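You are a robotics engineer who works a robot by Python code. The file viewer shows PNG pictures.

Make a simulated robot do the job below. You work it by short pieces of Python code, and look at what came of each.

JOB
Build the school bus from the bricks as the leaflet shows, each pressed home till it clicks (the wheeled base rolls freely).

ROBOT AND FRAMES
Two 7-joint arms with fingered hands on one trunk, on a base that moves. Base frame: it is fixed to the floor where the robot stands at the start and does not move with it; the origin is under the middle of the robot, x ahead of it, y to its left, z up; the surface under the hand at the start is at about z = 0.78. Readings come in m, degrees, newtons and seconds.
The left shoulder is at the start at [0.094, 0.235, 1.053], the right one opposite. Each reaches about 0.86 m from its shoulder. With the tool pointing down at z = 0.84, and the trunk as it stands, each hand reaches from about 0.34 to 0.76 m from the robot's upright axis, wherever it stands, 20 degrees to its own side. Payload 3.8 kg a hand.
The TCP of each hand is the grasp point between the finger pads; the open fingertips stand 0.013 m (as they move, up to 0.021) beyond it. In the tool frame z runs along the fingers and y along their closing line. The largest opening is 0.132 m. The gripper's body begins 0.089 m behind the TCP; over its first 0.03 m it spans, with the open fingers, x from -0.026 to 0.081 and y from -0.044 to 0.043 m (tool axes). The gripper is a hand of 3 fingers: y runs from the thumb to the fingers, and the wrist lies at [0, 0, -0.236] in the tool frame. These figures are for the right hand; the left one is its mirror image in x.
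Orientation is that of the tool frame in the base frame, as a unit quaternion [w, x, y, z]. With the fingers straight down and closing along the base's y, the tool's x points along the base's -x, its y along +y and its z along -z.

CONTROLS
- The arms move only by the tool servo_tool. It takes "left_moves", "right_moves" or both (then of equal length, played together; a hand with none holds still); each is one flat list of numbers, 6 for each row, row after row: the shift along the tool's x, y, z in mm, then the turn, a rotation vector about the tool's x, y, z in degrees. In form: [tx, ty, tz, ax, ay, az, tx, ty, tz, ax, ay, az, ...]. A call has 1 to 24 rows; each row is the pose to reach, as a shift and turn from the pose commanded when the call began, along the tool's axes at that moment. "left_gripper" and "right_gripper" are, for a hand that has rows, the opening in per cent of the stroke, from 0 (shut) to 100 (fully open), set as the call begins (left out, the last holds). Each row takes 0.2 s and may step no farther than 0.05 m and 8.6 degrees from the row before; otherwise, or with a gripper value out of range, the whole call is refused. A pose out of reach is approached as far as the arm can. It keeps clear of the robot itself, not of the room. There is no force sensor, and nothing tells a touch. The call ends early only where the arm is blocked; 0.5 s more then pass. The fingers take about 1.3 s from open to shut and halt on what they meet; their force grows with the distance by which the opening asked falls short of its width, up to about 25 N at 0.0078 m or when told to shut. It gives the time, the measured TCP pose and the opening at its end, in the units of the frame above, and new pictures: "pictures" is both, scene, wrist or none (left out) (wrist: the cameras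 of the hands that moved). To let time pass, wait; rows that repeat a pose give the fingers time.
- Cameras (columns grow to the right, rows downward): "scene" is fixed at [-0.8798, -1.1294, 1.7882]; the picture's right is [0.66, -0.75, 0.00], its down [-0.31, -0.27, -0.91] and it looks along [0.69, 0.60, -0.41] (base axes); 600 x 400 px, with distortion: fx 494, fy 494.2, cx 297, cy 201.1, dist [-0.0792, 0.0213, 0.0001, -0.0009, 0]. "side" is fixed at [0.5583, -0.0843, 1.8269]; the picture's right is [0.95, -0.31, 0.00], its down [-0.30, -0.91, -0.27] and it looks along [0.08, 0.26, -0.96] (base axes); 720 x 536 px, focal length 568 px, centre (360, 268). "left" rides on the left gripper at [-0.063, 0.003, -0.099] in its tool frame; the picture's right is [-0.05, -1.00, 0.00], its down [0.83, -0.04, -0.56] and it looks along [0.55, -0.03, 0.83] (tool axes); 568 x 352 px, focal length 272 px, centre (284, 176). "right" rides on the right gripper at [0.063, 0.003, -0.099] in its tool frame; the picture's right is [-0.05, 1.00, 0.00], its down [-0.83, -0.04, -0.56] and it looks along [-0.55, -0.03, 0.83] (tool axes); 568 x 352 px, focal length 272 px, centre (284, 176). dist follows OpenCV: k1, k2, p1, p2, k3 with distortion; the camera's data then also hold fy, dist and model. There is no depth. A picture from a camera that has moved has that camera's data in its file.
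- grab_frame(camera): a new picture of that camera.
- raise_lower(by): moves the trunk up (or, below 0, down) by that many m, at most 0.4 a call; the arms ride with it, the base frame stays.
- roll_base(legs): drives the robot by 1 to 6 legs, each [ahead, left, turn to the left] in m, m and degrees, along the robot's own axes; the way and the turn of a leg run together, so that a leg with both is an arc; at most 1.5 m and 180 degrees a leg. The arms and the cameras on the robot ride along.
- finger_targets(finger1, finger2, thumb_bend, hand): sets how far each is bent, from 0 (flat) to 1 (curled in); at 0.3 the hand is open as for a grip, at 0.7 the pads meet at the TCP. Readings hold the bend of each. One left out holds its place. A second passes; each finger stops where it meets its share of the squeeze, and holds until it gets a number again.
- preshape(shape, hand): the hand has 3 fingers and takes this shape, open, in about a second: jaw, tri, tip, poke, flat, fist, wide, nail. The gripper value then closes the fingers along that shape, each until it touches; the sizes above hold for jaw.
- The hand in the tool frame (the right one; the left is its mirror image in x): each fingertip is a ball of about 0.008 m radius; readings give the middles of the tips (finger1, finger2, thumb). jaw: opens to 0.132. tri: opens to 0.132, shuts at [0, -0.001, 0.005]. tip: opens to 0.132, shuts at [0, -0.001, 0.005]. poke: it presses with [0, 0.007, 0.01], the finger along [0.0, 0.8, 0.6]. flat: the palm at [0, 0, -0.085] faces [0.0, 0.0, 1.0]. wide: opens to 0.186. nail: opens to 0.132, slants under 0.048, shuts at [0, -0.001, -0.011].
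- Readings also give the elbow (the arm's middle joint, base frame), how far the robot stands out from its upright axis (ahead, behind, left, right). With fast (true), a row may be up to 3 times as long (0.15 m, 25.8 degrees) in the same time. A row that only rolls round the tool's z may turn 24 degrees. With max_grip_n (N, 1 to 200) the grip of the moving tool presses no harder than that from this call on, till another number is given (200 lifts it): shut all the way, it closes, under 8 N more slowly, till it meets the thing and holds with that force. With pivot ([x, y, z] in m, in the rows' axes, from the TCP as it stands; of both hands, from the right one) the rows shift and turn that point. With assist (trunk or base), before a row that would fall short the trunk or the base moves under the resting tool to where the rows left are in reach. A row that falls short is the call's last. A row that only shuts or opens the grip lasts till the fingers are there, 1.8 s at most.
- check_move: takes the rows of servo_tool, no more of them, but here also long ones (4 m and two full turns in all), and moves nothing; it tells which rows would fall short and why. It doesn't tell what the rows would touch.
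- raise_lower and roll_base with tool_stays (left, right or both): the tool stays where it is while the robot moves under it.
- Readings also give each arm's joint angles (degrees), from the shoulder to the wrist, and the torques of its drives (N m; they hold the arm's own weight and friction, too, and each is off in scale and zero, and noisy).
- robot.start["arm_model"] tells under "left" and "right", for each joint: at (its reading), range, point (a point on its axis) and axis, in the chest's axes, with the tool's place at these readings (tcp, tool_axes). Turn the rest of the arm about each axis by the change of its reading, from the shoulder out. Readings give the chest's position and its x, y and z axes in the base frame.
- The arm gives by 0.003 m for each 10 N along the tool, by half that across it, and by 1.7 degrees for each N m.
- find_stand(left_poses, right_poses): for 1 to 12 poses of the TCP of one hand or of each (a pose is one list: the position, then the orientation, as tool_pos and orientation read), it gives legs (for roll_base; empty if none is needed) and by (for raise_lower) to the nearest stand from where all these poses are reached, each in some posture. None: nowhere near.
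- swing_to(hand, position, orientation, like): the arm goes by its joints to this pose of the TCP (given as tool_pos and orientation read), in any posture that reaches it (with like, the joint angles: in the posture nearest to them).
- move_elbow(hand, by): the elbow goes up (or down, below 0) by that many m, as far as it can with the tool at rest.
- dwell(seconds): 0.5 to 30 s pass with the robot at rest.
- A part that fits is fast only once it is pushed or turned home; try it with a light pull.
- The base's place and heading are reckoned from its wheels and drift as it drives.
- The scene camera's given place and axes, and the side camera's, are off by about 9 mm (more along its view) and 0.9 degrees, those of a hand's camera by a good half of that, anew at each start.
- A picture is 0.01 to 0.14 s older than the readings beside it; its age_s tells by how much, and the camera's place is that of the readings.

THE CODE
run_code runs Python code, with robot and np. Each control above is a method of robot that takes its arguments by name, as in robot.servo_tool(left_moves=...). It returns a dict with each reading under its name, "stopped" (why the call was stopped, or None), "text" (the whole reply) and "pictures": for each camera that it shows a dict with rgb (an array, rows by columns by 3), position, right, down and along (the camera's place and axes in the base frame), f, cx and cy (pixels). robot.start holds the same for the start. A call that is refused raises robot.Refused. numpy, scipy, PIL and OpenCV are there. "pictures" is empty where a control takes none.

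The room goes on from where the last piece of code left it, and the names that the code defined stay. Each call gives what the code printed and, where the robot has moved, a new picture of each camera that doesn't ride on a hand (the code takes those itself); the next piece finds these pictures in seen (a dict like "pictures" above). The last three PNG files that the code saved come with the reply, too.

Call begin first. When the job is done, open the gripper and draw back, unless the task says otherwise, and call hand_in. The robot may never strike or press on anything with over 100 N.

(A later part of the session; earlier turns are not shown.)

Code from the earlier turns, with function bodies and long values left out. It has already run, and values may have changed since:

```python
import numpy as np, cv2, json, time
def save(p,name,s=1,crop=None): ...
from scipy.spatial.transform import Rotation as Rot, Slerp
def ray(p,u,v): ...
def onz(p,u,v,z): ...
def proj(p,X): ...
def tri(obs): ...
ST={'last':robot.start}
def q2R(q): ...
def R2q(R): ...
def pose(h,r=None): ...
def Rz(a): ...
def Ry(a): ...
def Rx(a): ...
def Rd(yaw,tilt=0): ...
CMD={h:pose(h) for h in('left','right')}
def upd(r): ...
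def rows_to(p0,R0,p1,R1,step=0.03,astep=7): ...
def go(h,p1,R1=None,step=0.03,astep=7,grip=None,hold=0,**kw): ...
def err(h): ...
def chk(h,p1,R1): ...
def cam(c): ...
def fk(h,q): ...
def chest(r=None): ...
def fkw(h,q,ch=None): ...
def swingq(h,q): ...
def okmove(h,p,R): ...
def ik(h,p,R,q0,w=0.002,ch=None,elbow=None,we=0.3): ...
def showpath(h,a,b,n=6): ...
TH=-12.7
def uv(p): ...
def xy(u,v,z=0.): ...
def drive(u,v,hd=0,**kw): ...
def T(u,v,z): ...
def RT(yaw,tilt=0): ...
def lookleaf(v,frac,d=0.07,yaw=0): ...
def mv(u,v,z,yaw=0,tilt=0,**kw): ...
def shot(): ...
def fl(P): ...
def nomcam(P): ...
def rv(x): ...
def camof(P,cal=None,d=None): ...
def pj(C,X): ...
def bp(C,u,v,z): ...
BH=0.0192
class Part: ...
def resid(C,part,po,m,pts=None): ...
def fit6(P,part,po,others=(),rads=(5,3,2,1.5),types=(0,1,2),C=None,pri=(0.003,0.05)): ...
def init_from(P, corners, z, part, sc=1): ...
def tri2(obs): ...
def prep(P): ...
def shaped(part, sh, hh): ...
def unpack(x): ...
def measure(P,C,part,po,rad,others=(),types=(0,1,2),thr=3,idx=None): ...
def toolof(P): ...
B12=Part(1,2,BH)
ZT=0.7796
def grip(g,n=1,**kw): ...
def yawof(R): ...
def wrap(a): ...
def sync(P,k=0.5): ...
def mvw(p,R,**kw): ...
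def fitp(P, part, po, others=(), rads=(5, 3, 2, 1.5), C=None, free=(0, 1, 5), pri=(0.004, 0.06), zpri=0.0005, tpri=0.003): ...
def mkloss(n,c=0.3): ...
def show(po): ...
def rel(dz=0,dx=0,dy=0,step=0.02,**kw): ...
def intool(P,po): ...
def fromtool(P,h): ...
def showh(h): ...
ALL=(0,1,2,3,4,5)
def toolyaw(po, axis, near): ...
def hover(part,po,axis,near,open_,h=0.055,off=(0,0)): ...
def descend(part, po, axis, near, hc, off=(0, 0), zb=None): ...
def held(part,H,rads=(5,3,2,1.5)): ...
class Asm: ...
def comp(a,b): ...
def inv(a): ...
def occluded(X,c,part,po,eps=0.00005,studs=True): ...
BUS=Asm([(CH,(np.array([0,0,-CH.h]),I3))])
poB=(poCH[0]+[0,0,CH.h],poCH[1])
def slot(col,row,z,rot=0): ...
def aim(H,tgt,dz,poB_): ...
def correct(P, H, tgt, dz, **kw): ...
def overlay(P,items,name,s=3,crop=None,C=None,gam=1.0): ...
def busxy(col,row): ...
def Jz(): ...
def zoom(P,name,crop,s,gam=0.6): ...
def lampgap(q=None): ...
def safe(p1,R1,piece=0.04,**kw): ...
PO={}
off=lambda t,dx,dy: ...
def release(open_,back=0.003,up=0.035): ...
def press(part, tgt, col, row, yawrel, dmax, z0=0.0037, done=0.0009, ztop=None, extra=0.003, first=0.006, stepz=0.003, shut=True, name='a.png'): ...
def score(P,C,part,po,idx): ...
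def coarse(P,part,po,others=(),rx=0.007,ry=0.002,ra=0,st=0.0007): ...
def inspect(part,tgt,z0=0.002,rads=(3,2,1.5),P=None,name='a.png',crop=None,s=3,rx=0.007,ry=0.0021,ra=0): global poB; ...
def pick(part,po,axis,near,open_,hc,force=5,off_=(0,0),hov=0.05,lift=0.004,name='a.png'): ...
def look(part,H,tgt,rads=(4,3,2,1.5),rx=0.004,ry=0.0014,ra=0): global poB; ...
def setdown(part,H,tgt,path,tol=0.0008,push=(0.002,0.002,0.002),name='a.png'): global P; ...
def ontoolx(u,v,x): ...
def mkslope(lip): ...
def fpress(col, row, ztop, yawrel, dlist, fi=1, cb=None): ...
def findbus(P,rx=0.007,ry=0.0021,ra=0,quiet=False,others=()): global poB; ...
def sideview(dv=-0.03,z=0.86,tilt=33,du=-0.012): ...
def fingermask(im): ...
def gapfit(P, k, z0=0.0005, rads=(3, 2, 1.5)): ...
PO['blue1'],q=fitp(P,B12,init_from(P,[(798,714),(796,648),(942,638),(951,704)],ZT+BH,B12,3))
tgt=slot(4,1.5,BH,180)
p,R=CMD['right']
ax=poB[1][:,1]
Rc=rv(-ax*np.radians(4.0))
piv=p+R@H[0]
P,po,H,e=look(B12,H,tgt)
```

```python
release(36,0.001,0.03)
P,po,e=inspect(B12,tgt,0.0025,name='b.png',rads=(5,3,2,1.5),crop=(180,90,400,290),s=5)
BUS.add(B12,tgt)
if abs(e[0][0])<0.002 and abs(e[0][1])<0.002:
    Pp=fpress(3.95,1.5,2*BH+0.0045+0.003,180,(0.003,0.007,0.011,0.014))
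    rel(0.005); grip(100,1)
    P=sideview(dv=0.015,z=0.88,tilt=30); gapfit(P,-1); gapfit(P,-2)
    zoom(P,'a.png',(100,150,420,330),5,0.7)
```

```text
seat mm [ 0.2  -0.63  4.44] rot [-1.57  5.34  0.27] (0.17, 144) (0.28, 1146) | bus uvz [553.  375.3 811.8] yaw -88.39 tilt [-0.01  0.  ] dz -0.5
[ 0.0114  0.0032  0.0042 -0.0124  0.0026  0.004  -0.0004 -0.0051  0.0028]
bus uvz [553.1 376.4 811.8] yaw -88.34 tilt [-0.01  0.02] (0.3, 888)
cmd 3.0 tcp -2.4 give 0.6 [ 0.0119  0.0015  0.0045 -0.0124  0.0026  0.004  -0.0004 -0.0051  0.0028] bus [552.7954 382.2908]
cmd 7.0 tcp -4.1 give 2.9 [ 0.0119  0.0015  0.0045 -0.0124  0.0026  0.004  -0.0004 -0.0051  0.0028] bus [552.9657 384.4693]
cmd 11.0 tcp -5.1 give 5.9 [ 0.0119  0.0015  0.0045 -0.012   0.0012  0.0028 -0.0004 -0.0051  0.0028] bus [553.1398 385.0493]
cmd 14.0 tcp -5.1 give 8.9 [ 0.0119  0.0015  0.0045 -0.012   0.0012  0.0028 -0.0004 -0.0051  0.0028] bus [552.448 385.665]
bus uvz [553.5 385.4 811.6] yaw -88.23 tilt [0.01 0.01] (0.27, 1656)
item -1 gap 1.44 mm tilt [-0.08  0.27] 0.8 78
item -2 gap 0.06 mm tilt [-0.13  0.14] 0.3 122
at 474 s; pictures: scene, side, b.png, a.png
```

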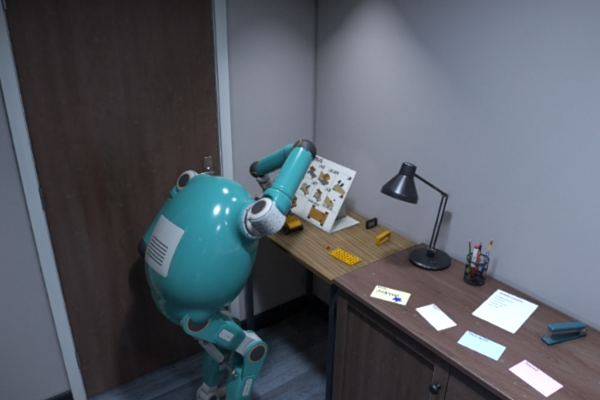

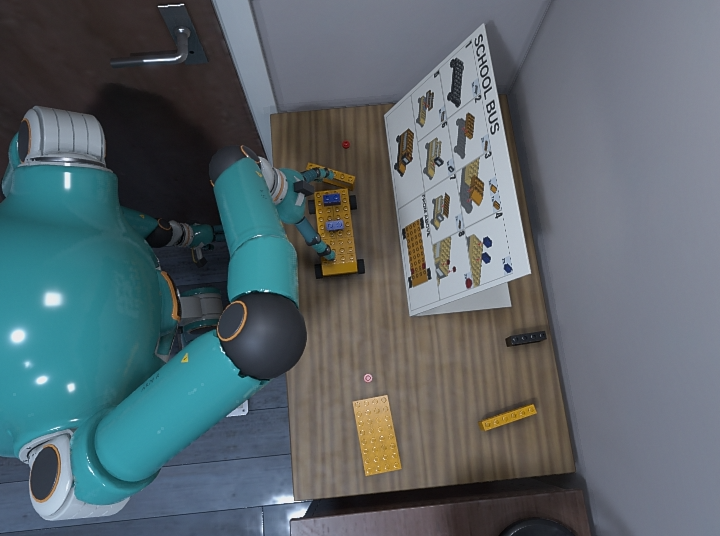

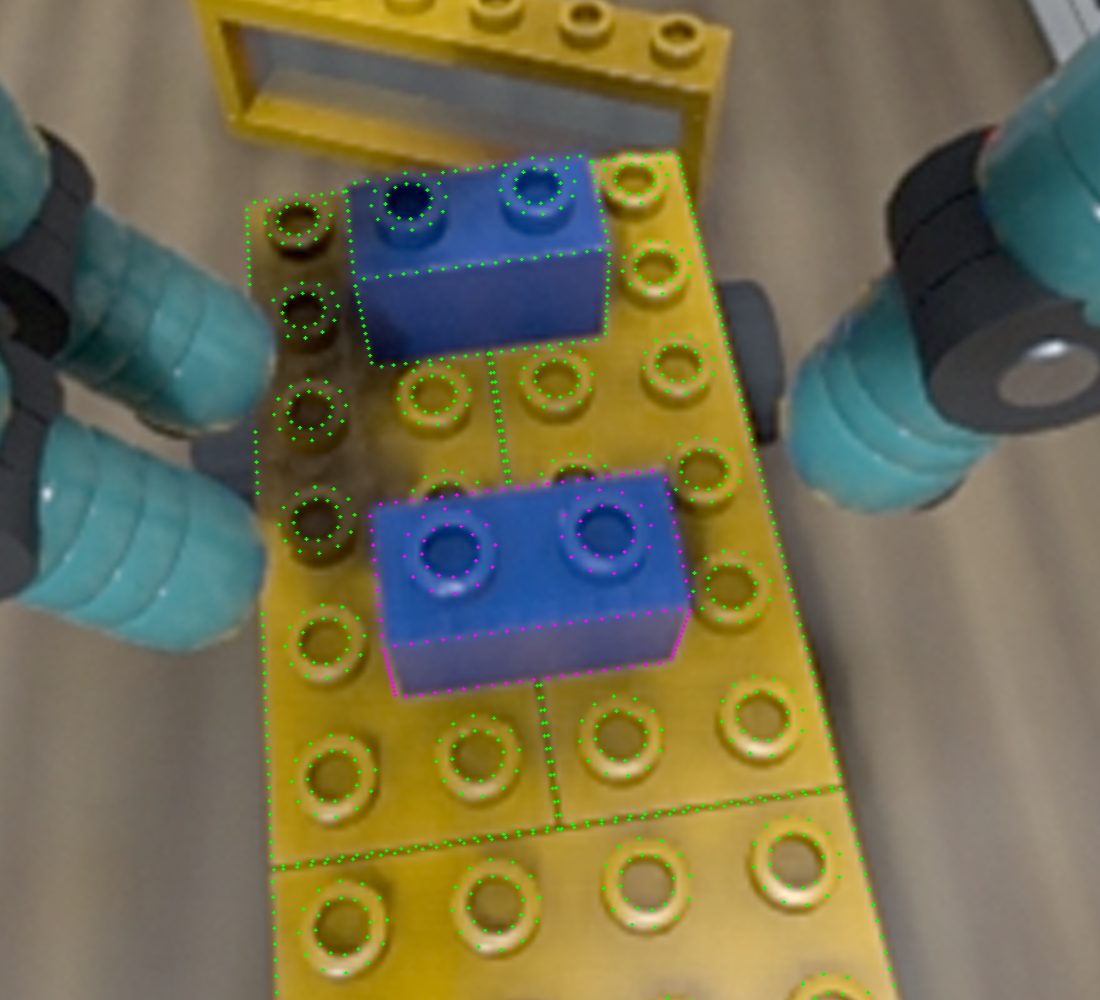

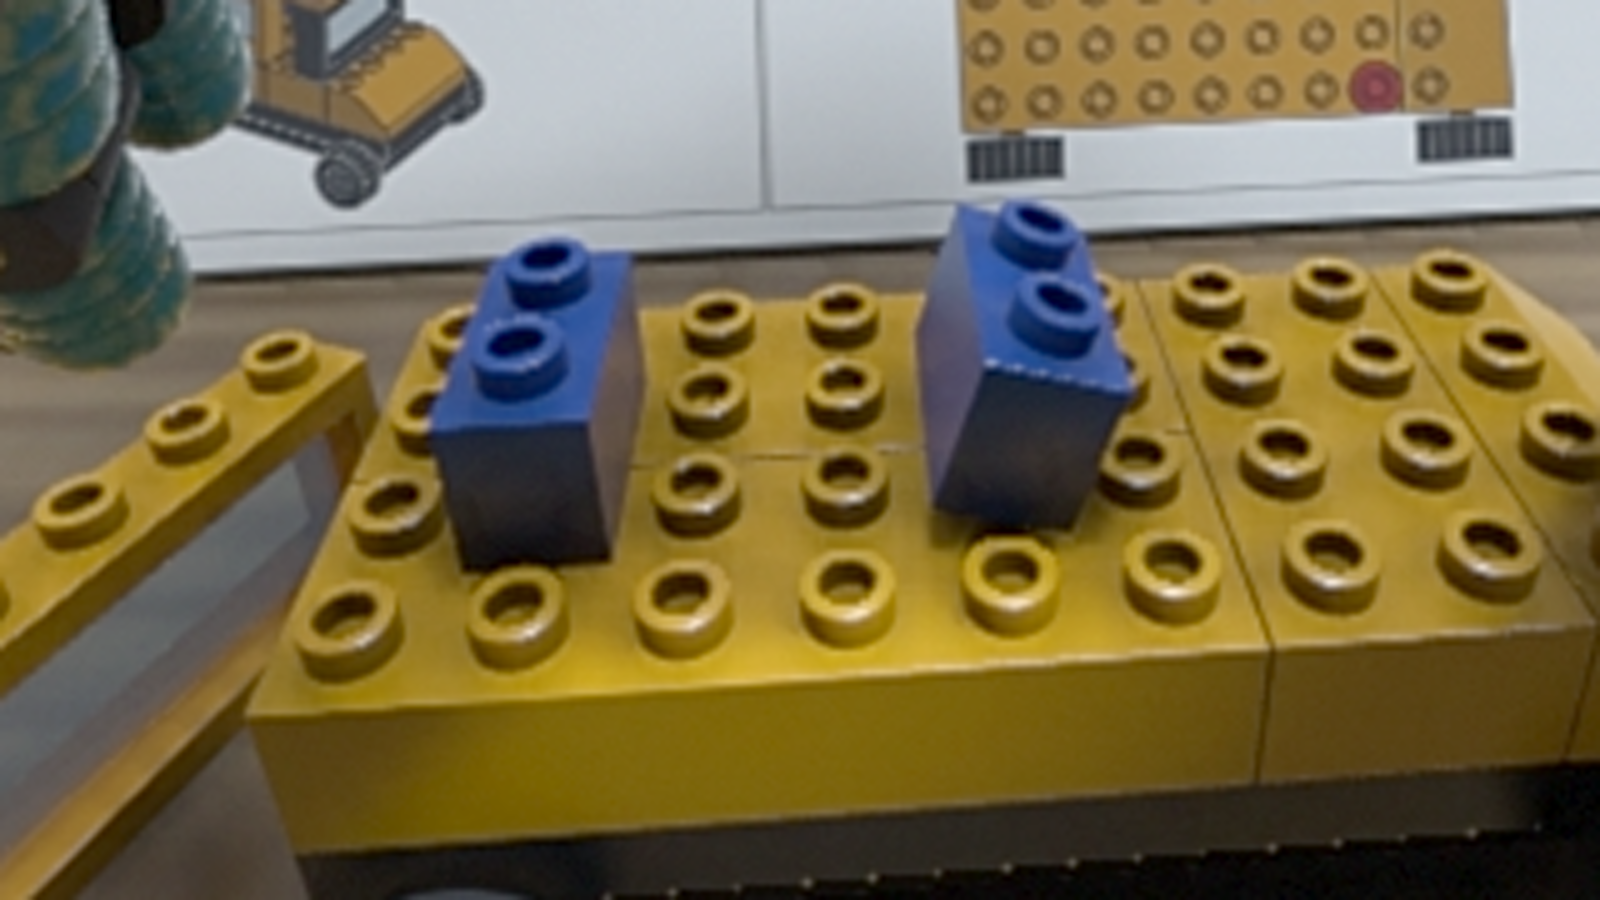

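```python
part,t=BUS.items[-1]; BUS.items.pop(); BUS.build(); findbus(P)
g=comp(poB,(t[0]+[0,0,0.002],Ry(12)@t[1]))
po,q=fitp(P,B12,g,others=[(BUS,poB)],free=ALL,rads=(7,5,3,2,1.5)); lean=comp(inv(poB),po)
print(q,(lean[0]-t[0])*1000,Rot.from_matrix(lean[1]@t[1].T).as_rotvec(degrees=True))
print('stud tops',((B12.studs+[0,0,0.0045])@lean[1].T+lean[0]-t[0])*1000)
overlay(P,[(B12,po)],'a.png',10,(260,170,360,275),gam=0.7);
```

```text
bus uvz [553.5 385.4 811.6] yaw -88.23 tilt [0.01 0.02] (0.27, 1623)
(0.22, 143) [0.5249 1.6375 1.6864] [ 1.0234 17.0597 -0.0472]
stud tops [[ 7.5047  9.2162 24.4797]
 [ 7.4495 -6.7812 24.2001]]
at 474 s; pictures: a.png
```

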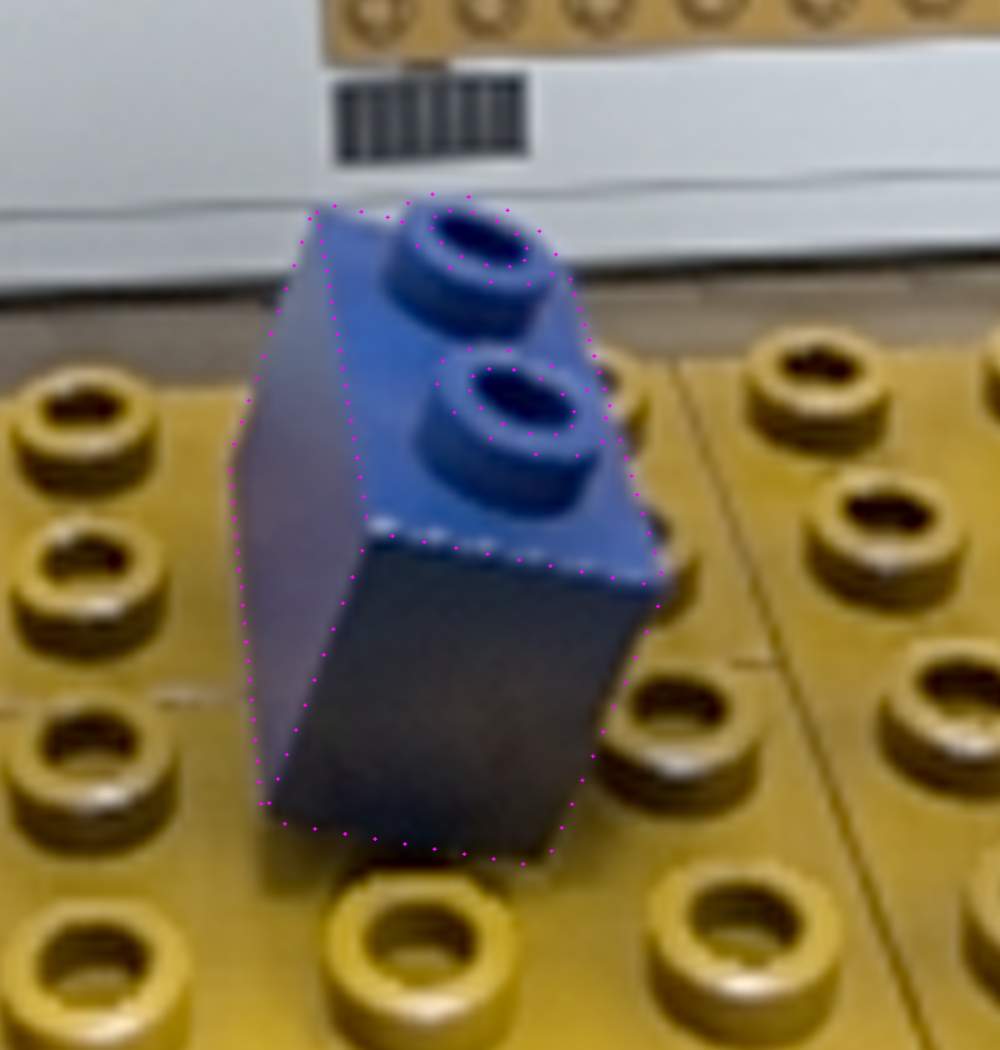

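```python
b=uv(poB[0]); mv(b[0]-0.01,b[1]+0.01,0.905,0,0)
Pp=fpress(3.97,1.5,BH+0.023,180,(0.002,0.004,0.006,0.008,0.010),fi=0)
zoom(Pp,'b.png',(180,90,400,290),5,0.7)
rel(0.005); grip(100,1)
P=sideview(dv=0.015,z=0.88,tilt=30)
zoom(P,'a.png',(100,150,420,330),5,0.7)
```

```text
[ 0.0116  0.0037  0.0054 -0.0119  0.0038  0.0044  0.0004 -0.0066  0.0042]
bus uvz [552.2 385.3 812. ] yaw -88.39 tilt [-0.01  0.  ] (0.3, 665)
cmd 2.0 tcp 0.0 give 2.0 [ 0.0122  0.0005  0.0037 -0.012   0.0021  0.0039  0.0002 -0.0062  0.0031] bus [552.8249 385.9745]
cmd 4.0 tcp -0.1 give 3.9 [ 0.0122  0.0005  0.0037 -0.012   0.0021  0.0039  0.0002 -0.0062  0.0031] bus [552.7817 385.783 ]
cmd 6.0 tcp -0.6 give 5.4 [ 0.0125  0.0001  0.0027 -0.012   0.0021  0.0039  0.0002 -0.0062  0.0031] bus [552.5385 384.9796]
cmd 8.0 tcp -1.6 give 6.4 [ 0.0125  0.0001  0.0027 -0.012   0.0021  0.0039  0.0002 -0.0062  0.0031] bus [552.4998 386.4375]
cmd 10.0 tcp -2.0 give 8.0 [ 0.0123 -0.001   0.0021 -0.012   0.0021  0.0039  0.0002 -0.0062  0.0031] bus [552.5008 386.1721]
bus uvz [552.4 383.8 811.4] yaw -88.42 tilt [-0.01  0.01] (0.27, 1620)
at 498 s; pictures: scene, side, b.png, a.png
```

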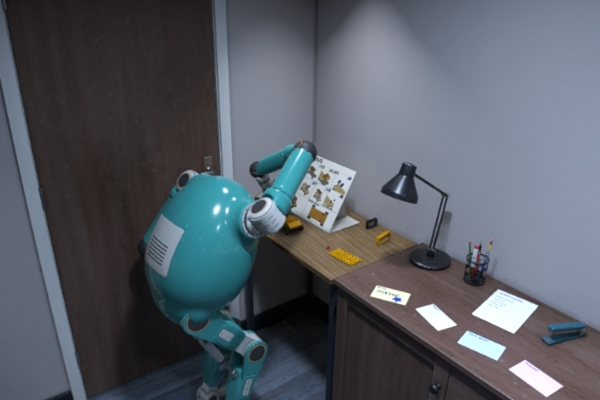

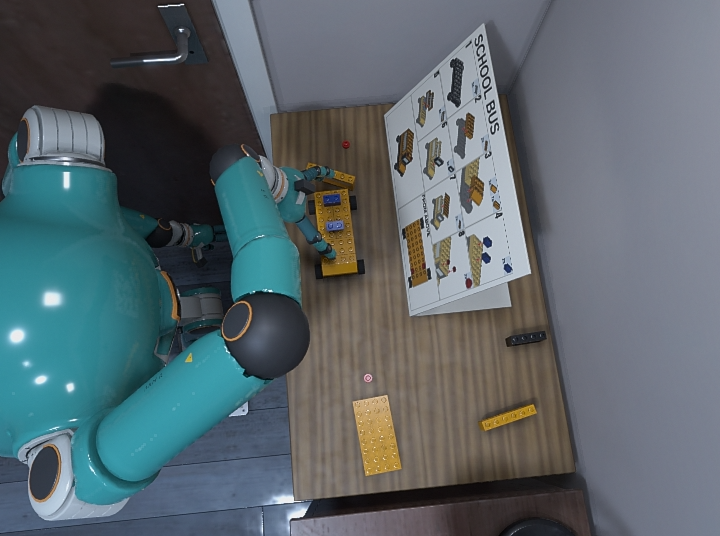

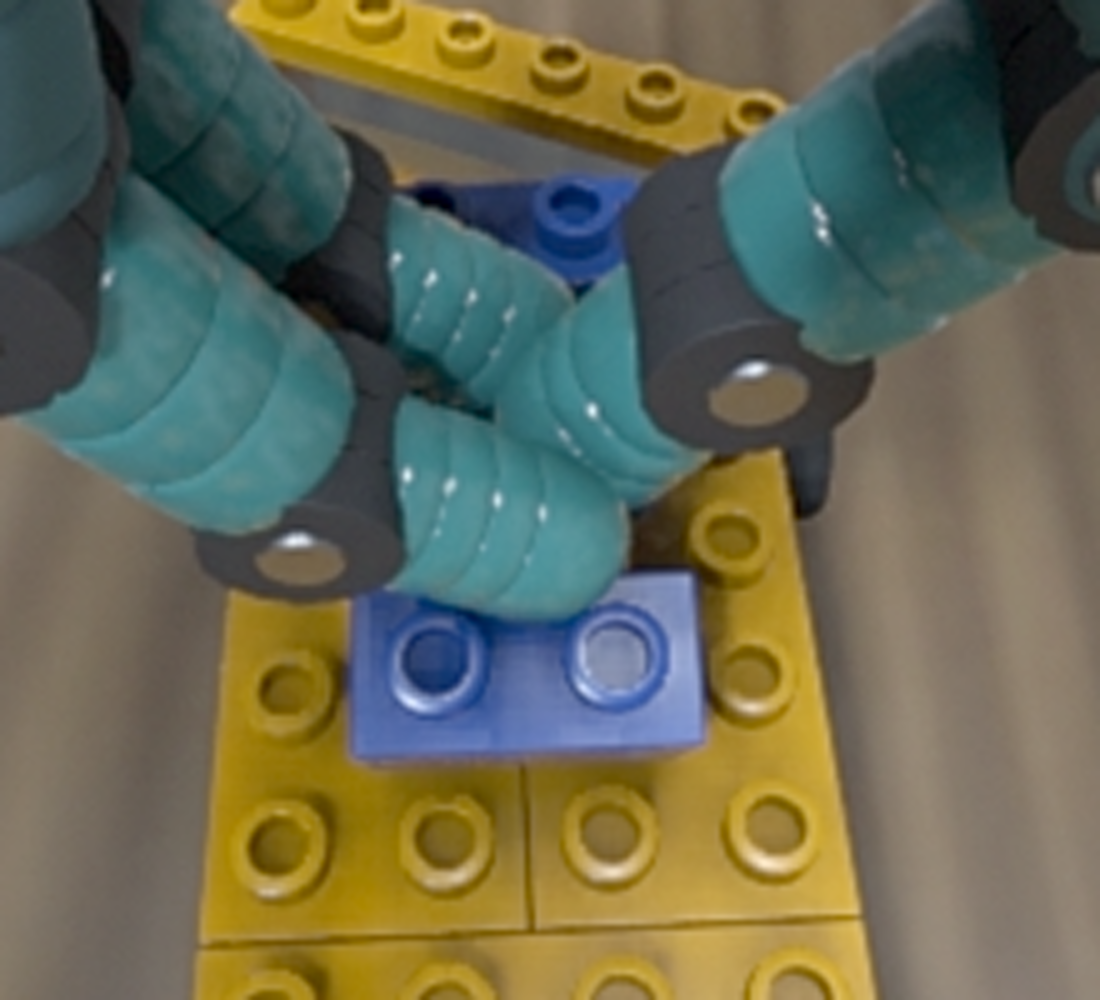

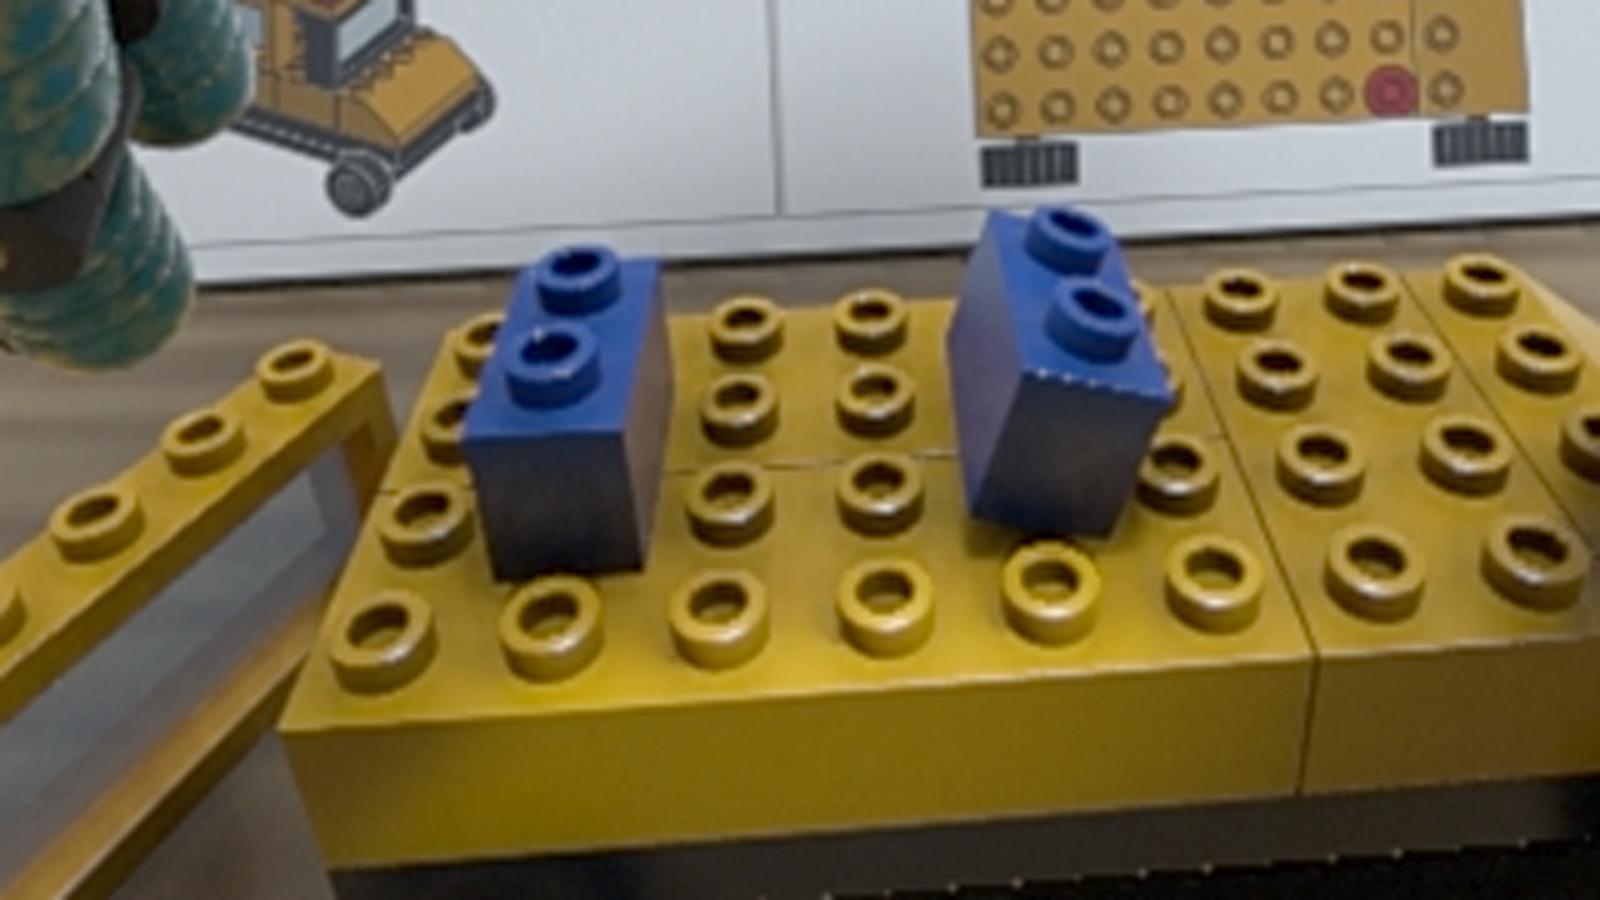

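```python
mv(0.54,0.27,0.93,0,0)
r=drive(0.1135,0.234,27)
b=uv(poB[0])
r=mv(b[0],b[1]+0.004,0.905,90,0,grip=24); print(r['right_joint angles'],uv(r['right_elbow']))
print(chk('right',T(b[0],b[1]+0.004,0.905),RT(179,0)))
r=mv(b[0],b[1]+0.004,0.905,179,0,hold=2); print(r['right_joint angles'],err('right'))
P=shot(); sync(P,0.9); findbus(P,rx=0.007,ry=0.007,ra=1.5,others=[(B12,comp(poB,lean))])
overlay(P,[(B12,comp(poB,lean)),(BUS,poB)],'a.png',3,gam=0.7)
print('thumb knuckle',ontoolx(1055/3,503/3,0.009),'finger knuckle',ontoolx(630/3,610/3,0.021))
```

```text
base [0.1606, 0.2029, 13.3] [0.1121 0.2332 0.    ] [0.475, 0.28, 0.37, 0.346]
[132.5, 54.2, -86.3, 106.6, 107.7, -83.8, -75.0] [0.6057 0.0961 1.1649]
every row is in reach
right fingertips at the last pose, as now bent (base frame): [[0.63, 0.232, 0.901], [0.606, 0.238, 0.9], [0.629, 0.28, 0.901]]
[126.4, 53.6, -78.5, 106.8, 104.2, -88.9, -162.4] (array([-0.7759, -0.4113, -0.1   ]), array([-0.2276,  0.0273,  0.2602]))
bus uvz [554.3 380.9 812.1] yaw -88.82 tilt [-0.02  0.03] (0.24, 1627)
thumb knuckle [  9.     -25.489  -14.4045] finger knuckle [ 21.      28.7718 -12.2951]
at 507 s; pictures: scene, side, a.png
```

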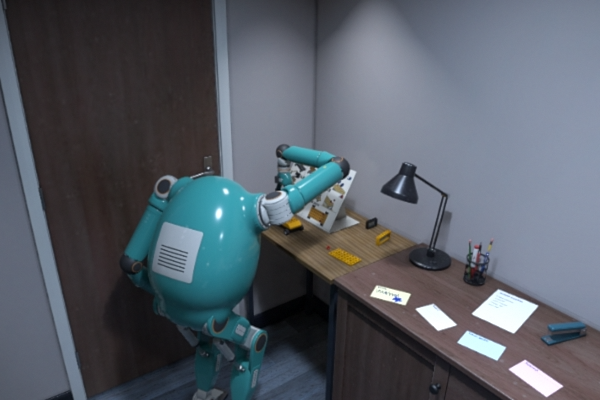

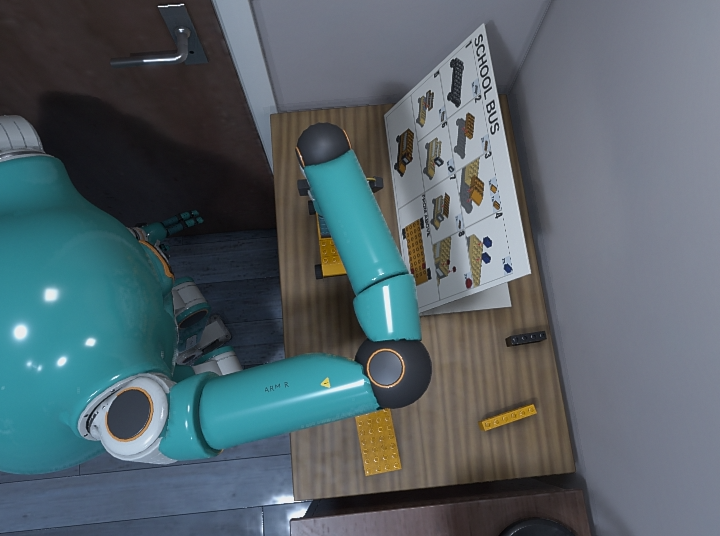

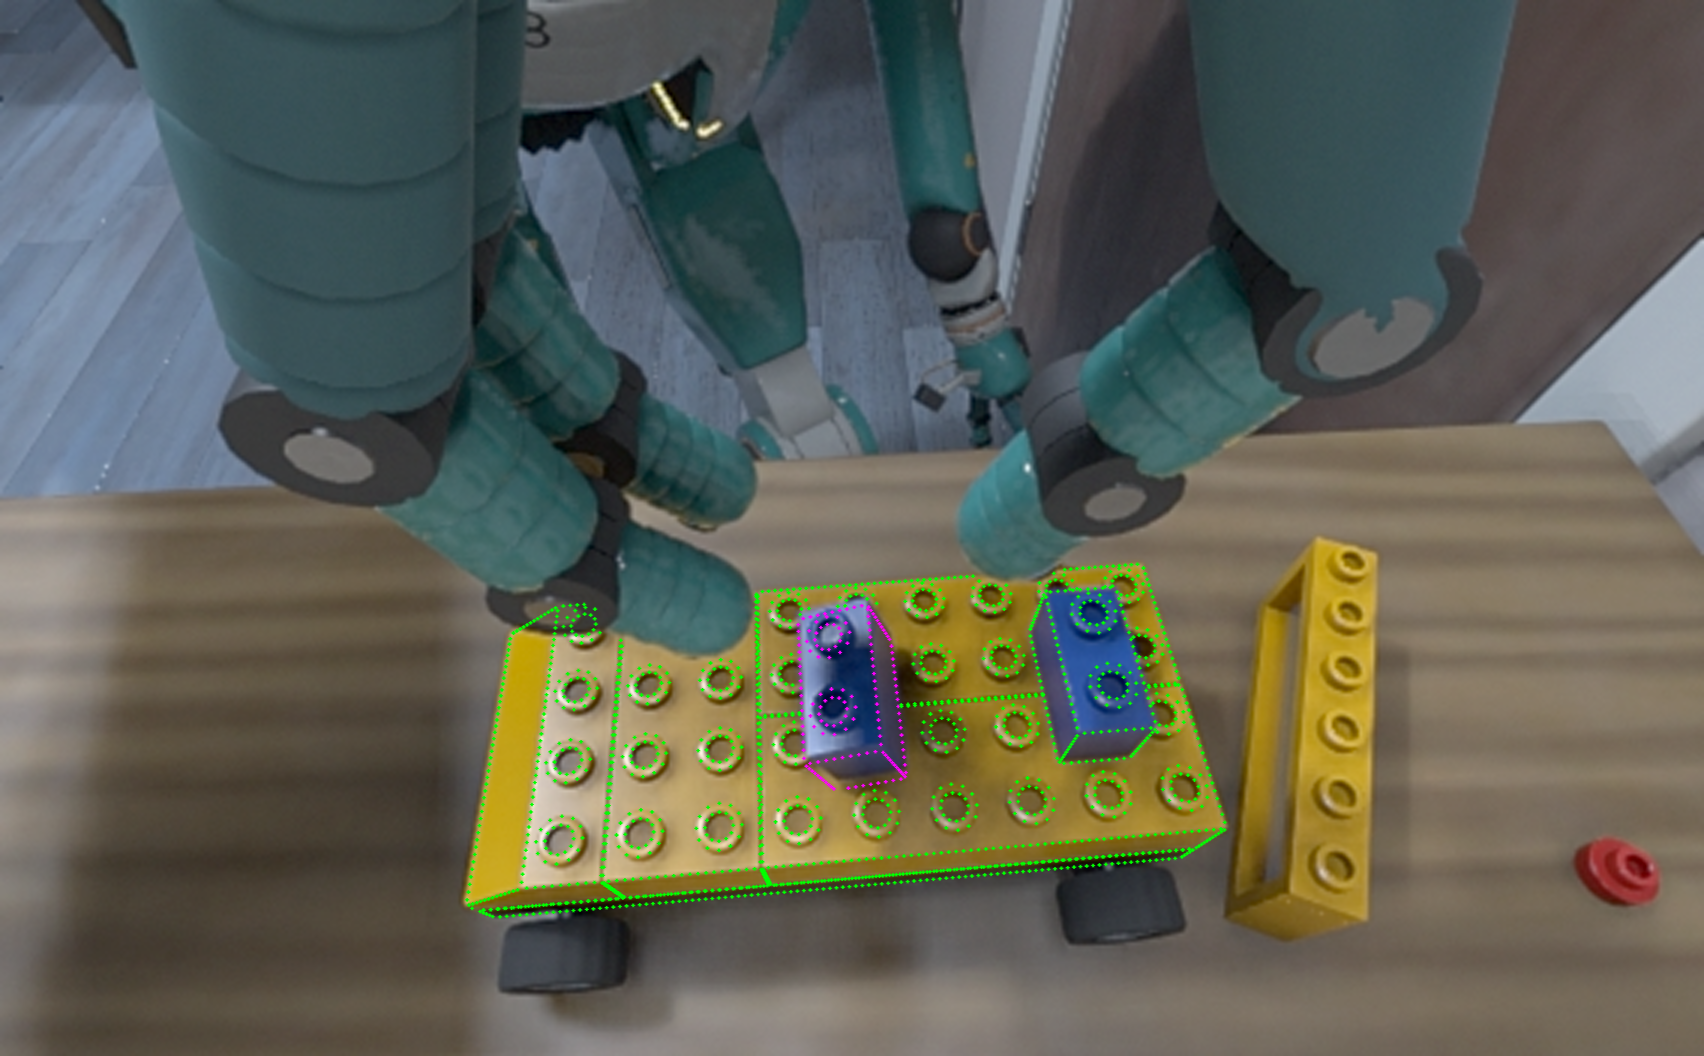

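```python
t=slot(4,1.5,BH,180)
lean=(t[0]+[0.0005,0,0.0023],Ry(17)@t[1])
Bl=(poB[0]*[1,1,0]+[0,0,0.8114],Rz(yawof(poB[1])))
Rg=Bl[1]@Ry(9)@Bl[1].T@Rd(yawof(Bl[1])-90)
pg=Bl[0]+Bl[1]@(t[0]+[0.0054,0,0.0212])
mvw(pg-Rg[:,2]*0.022,Rg,grip=20,step=0.015,astep=4,hold=2)
P=shot(); sync(P,0.7); findbus(P,others=[(B12,comp(poB,lean))])
pg=poB[0]*[1,1,0]+[0,0,0.8114]+Bl[1]@(t[0]+[0.0054,0,0.0212])
mvw(pg,Rg,step=0.007,hold=2); print(err('right'))
P=shot(); H=intool(P,comp(poB,lean)); P,po,H,e=look(B12,H,t); overlay(P,[(B12,po),(BUS,poB)],'b.png',5,(150,90,430,290),gam=0.7)
grip(0,2,max_grip_n=6); P,po,H,e=look(B12,H,t,rads=(6,4,3,2,1.5))
rel(0.003,hold=2); P,po,H,e=look(B12,H,t,rads=(6,4,3,2,1.5))
overlay(P,[(B12,po),(BUS,poB)],'a.png',5,(150,90,430,290),gam=0.7);
```

```text
bus uvz [554.9 380.7 811.6] yaw -88.84 tilt [-0.01  0.04] (0.27, 1325)
(array([-1.8466,  0.1628, -0.1   ]), array([ 0.3303, -0.0573,  0.1246]))
err mm [0.44 0.4  3.61] rot [-0.43 16.61  0.92] (0.34, 148) (0.24, 1157) | bus uvz [553.8 381.1 811.6] yaw -88.86 tilt [-0.    0.01] | hand [ 0.7 -2.5 18.2] dz 0.2
err mm [ 1.97 -0.14  3.1 ] rot [ 0.52 18.05 -0.07] (0.23, 110) (0.25, 1129) | bus uvz [553.7 383.  811.7] yaw -88.85 tilt [0.01 0.03] | hand [ 0.1 -2.7 19.2] dz 0.7
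err mm [ 1.74 -0.11  6.95] rot [ 1.44 17.29  0.43] (0.29, 109) (0.28, 1194) | bus uvz [553.8 382.8 811.7] yaw -88.71 tilt [0.03 0.03] | hand [ 1.  -2.4 18.2] dz 0.7
at 511 s; pictures: scene, side, b.png, a.png
```

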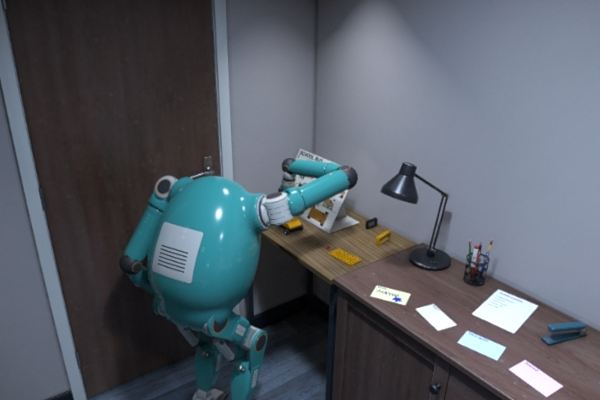

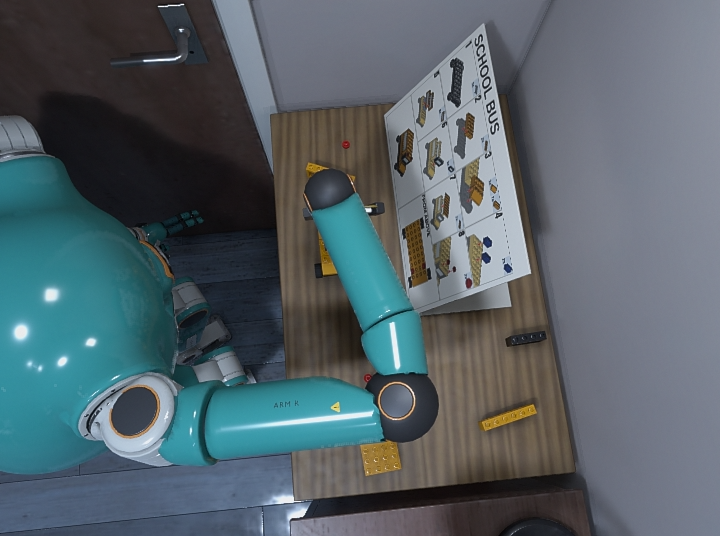

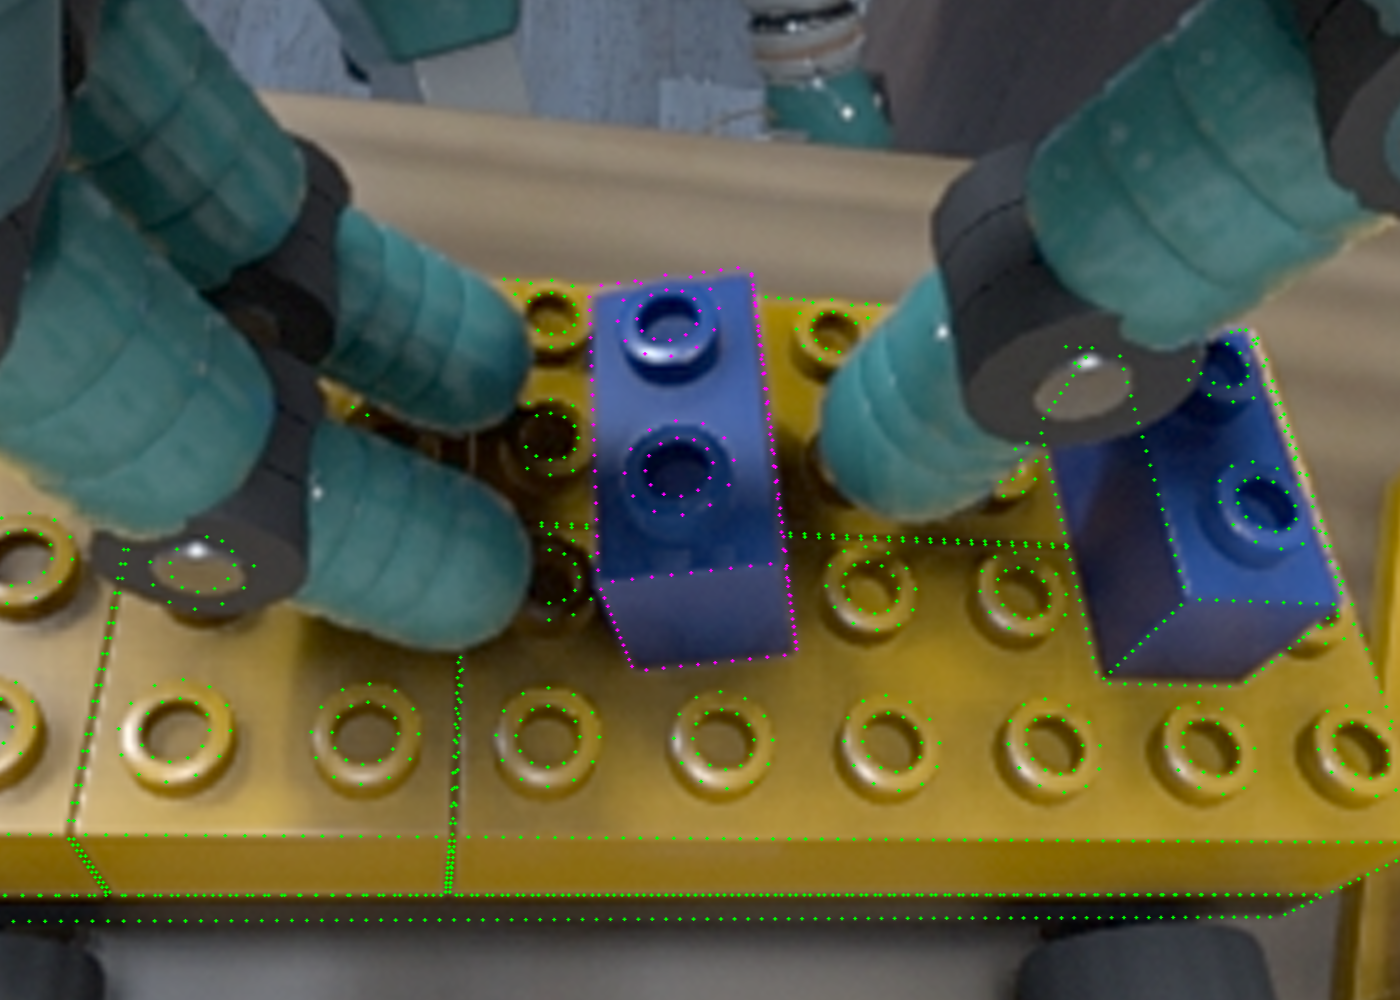

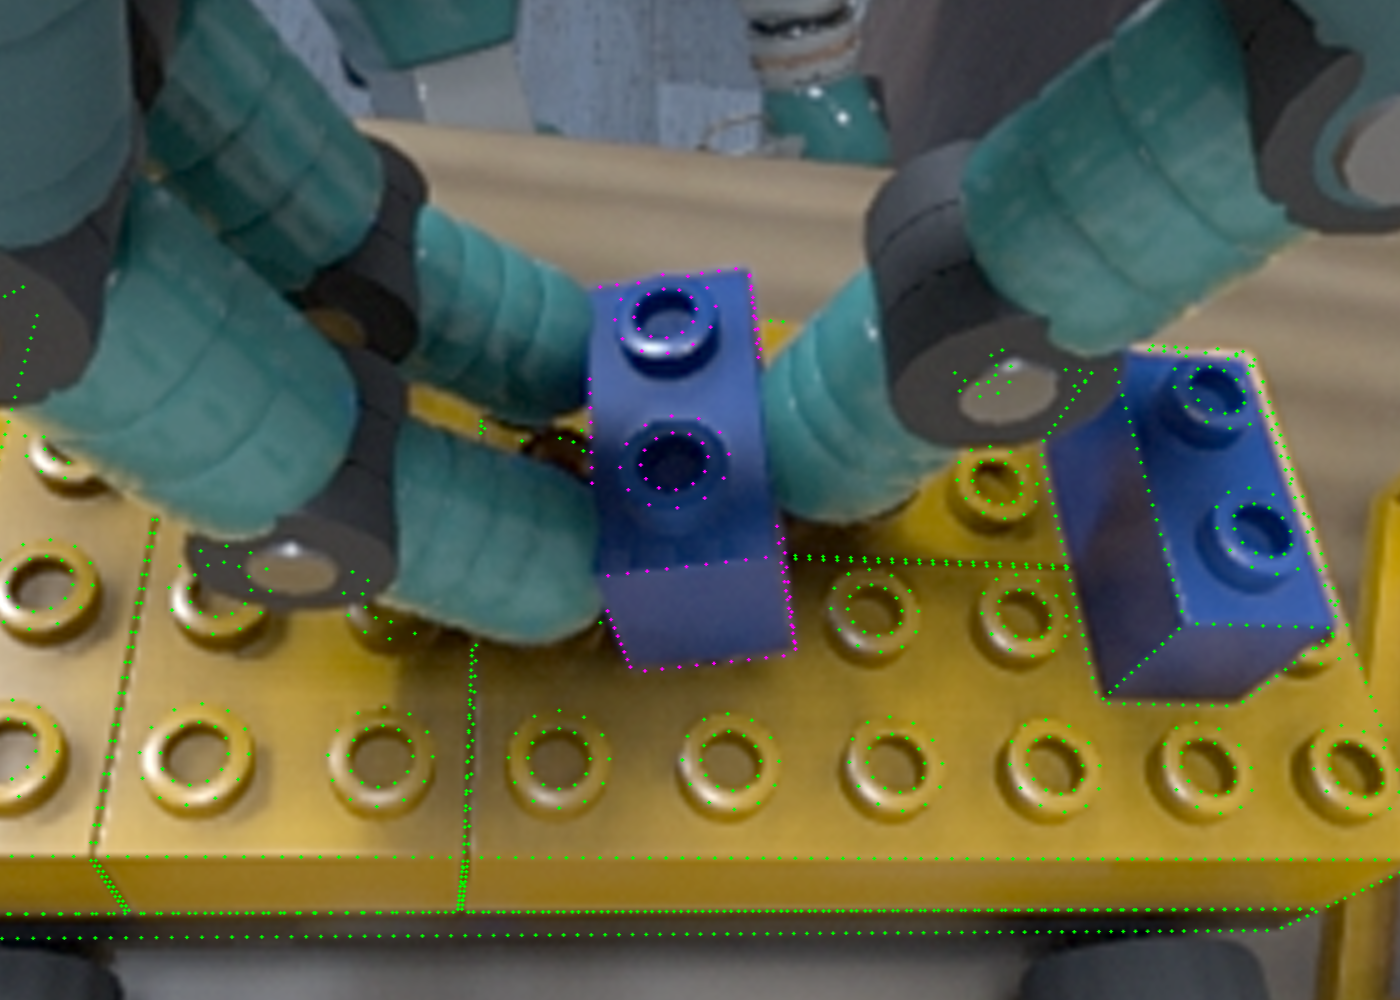

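```python
tgt=t
rel(0.008,hold=1); P,po,H,e=look(B12,H,tgt)
correct(P,H,tgt,0.015,astep=3); P,po,H,e=look(B12,H,tgt)
correct(P,H,tgt,0.008); P,po,H,e=look(B12,H,tgt)
overlay(P,[(B12,po),(BUS,poB)],'a.png',5,(150,90,430,290),gam=0.7); print(ST['last']['right_joint angles'])
```

```text
err mm [ 2.05  0.18 15.4 ] rot [ 1.47 17.47  0.39] (0.29, 108) (0.24, 1264) | bus uvz [554.  382.9 811.6] yaw -88.66 tilt [0.02 0.03] | hand [ 0.9 -2.5 18.4] dz 1.2
err mm [ 0.67  0.1  15.4 ] rot [-0.2  -0.42  0.11] (0.24, 117) (0.25, 1304) | bus uvz [554.3 383.2 811.9] yaw -88.67 tilt [-0.02  0.04] | hand [ 0.7 -2.4 18.7] dz 2.1
err mm [0.31 0.16 8.27] rot [ 0.35 -0.09  0.27] (0.26, 112) (0.23, 1212) | bus uvz [555.  383.2 811.7] yaw -88.73 tilt [-0.02  0.04] | hand [ 0.8 -2.4 18.6] dz 2.2
[124.2, 47.0, -83.1, 100.4, 103.2, -91.1, -165.2]
at 514 s; pictures: scene, side, a.png
```

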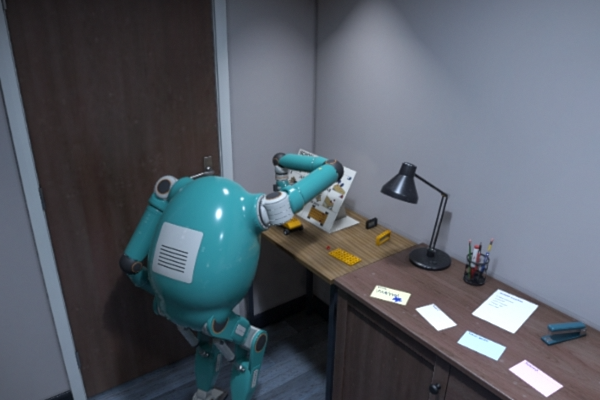

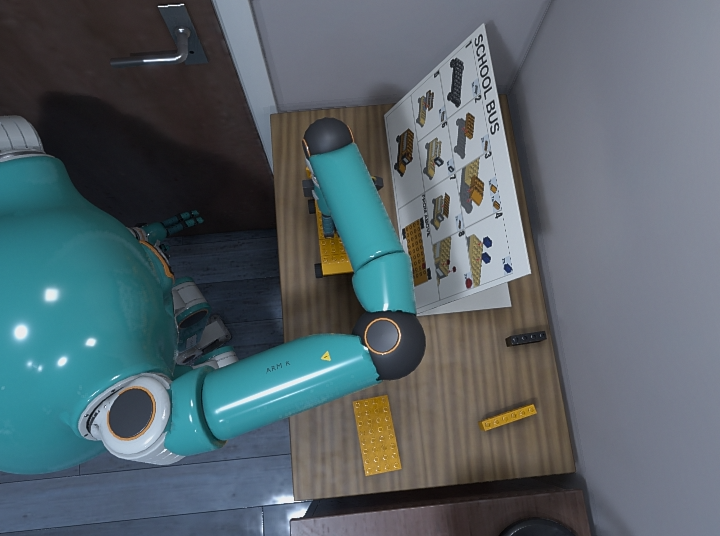

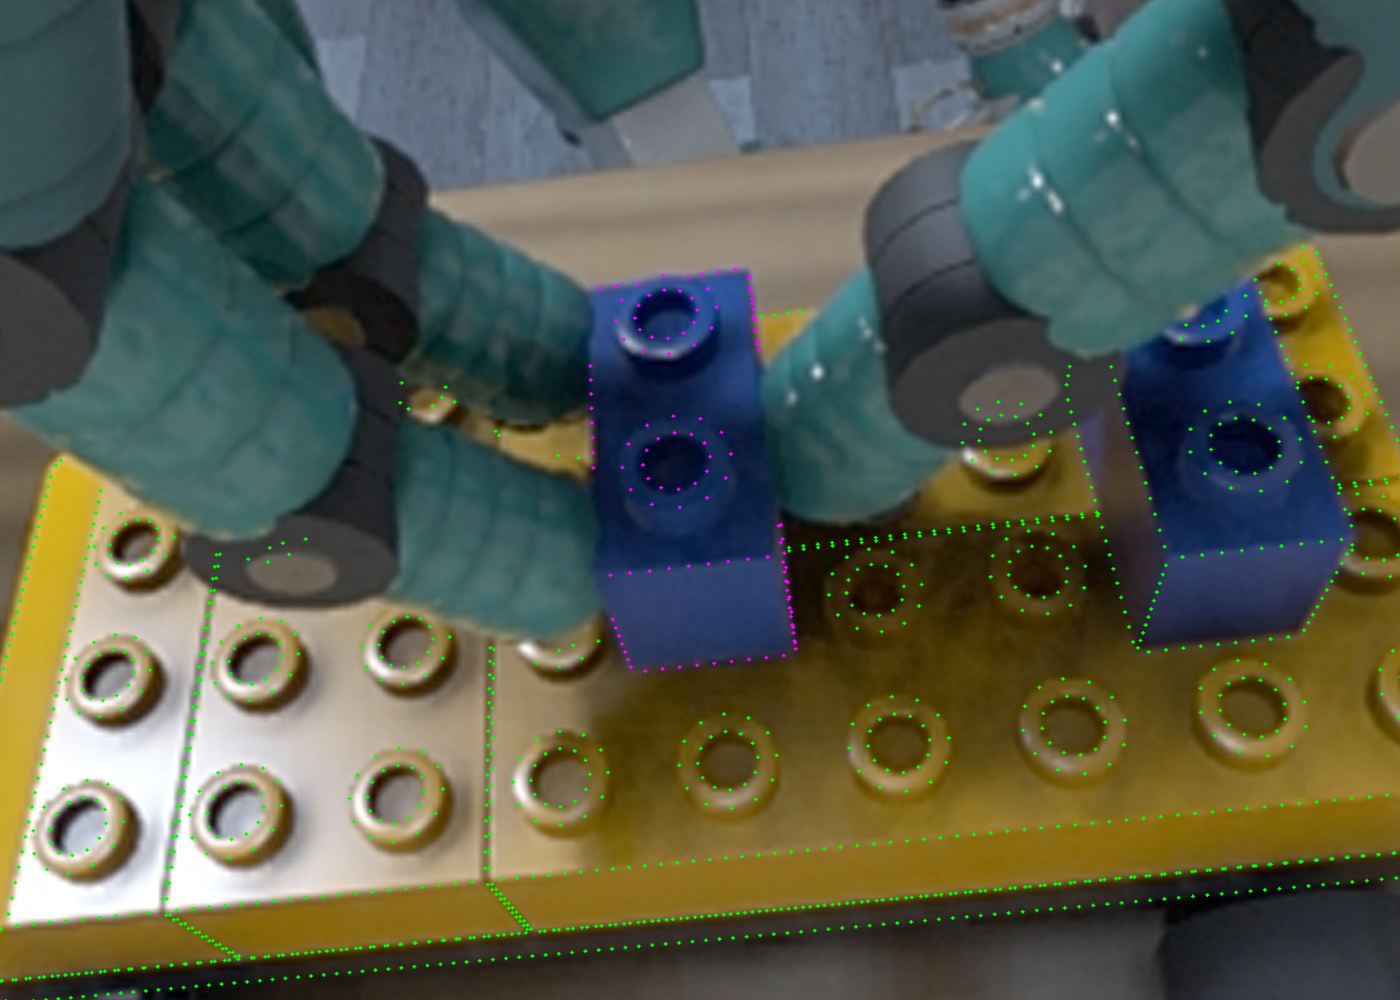

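```python
sync(P,0.9)
for d in (0.002,0.002,0.0015):
    rel(-d,hold=1); P,po,H,e=look(B12,H,tgt)
grip(0,1,max_grip_n=10); P,po,H,e=look(B12,H,tgt)
for i in range(5):
    rel(-0.002,hold=2); P,po,H,e=look(B12,H,tgt,rads=(6,4,3,2,1.5))
    if e[0][2]<0.0004 or toolof(P)[0][2]-CMD['right'][0][2]>0.007 or abs(Rot.from_matrix(e[1]).as_rotvec(degrees=True)[1])>4: break
overlay(P,[(B12,po),(BUS,poB)],'a.png',5,(150,90,430,290),gam=0.7);
```

```text
err mm [0.36 0.56 5.95] rot [0.34 0.02 0.23] (0.28, 111) (0.24, 1189) | bus uvz [554.2 383.8 812.3] yaw -88.71 tilt [-0.03  0.04] | hand [ 0.9 -2.4 18.6] dz 0.4
err mm [-0.01  0.34  3.85] rot [-0.07 -0.1   0.22] (0.3, 109) (0.25, 1163) | bus uvz [554.1 382.8 811.7] yaw -88.74 tilt [-0.02  0.04] | hand [ 0.8 -2.3 18.4] dz -0.5
err mm [0.07 0.18 3.04] rot [0.25 0.01 0.69] (0.27, 111) (0.25, 1145) | bus uvz [553.9 383.4 811.1] yaw -88.74 tilt [-0.02  0.04] | hand [ 0.7 -2.3 18.4] dz -0.4
err mm [0.1  0.09 2.9 ] rot [0.24 0.12 0.76] (0.28, 112) (0.25, 1152) | bus uvz [553.9 383.2 811.1] yaw -88.74 tilt [-0.02  0.04] | hand [ 0.6 -2.1 18.5] dz -0.5
err mm [ 0.15 -0.19  1.73] rot [-0.9   0.25  0.98] (0.29, 107) (0.25, 1147) | bus uvz [553.1 383.1 811.8] yaw -88.77 tilt [-0.02  0.04] | hand [ 0.2 -2.1 18.7] dz 1.3
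err mm [ 0.11 -0.09  1.74] rot [-0.84  0.56  0.63] (0.3, 105) (0.24, 1130) | bus uvz [553.1 383.4 811.8] yaw -88.77 tilt [-0.02  0.04] | hand [ 0.2 -2.  18.5] dz 3.0
err mm [ 0.07 -0.14  1.52] rot [-0.96  0.83  0.74] (0.32, 111) (0.24, 1137) | bus uvz [553.9 384.3 812.4] yaw -88.75 tilt [-0.01  0.03] | hand [ 0.2 -1.7 18.5] dz 5.4
err mm [ 0.06 -0.28  1.14] rot [-0.61  1.02  0.29] (0.39, 108) (0.24, 1137) | bus uvz [553.7 384.7 812.6] yaw -88.83 tilt [-0.02  0.04] | hand [ 0.1 -1.5 18.6] dz 7.3
at 520 s; pictures: scene, side, a.png
```

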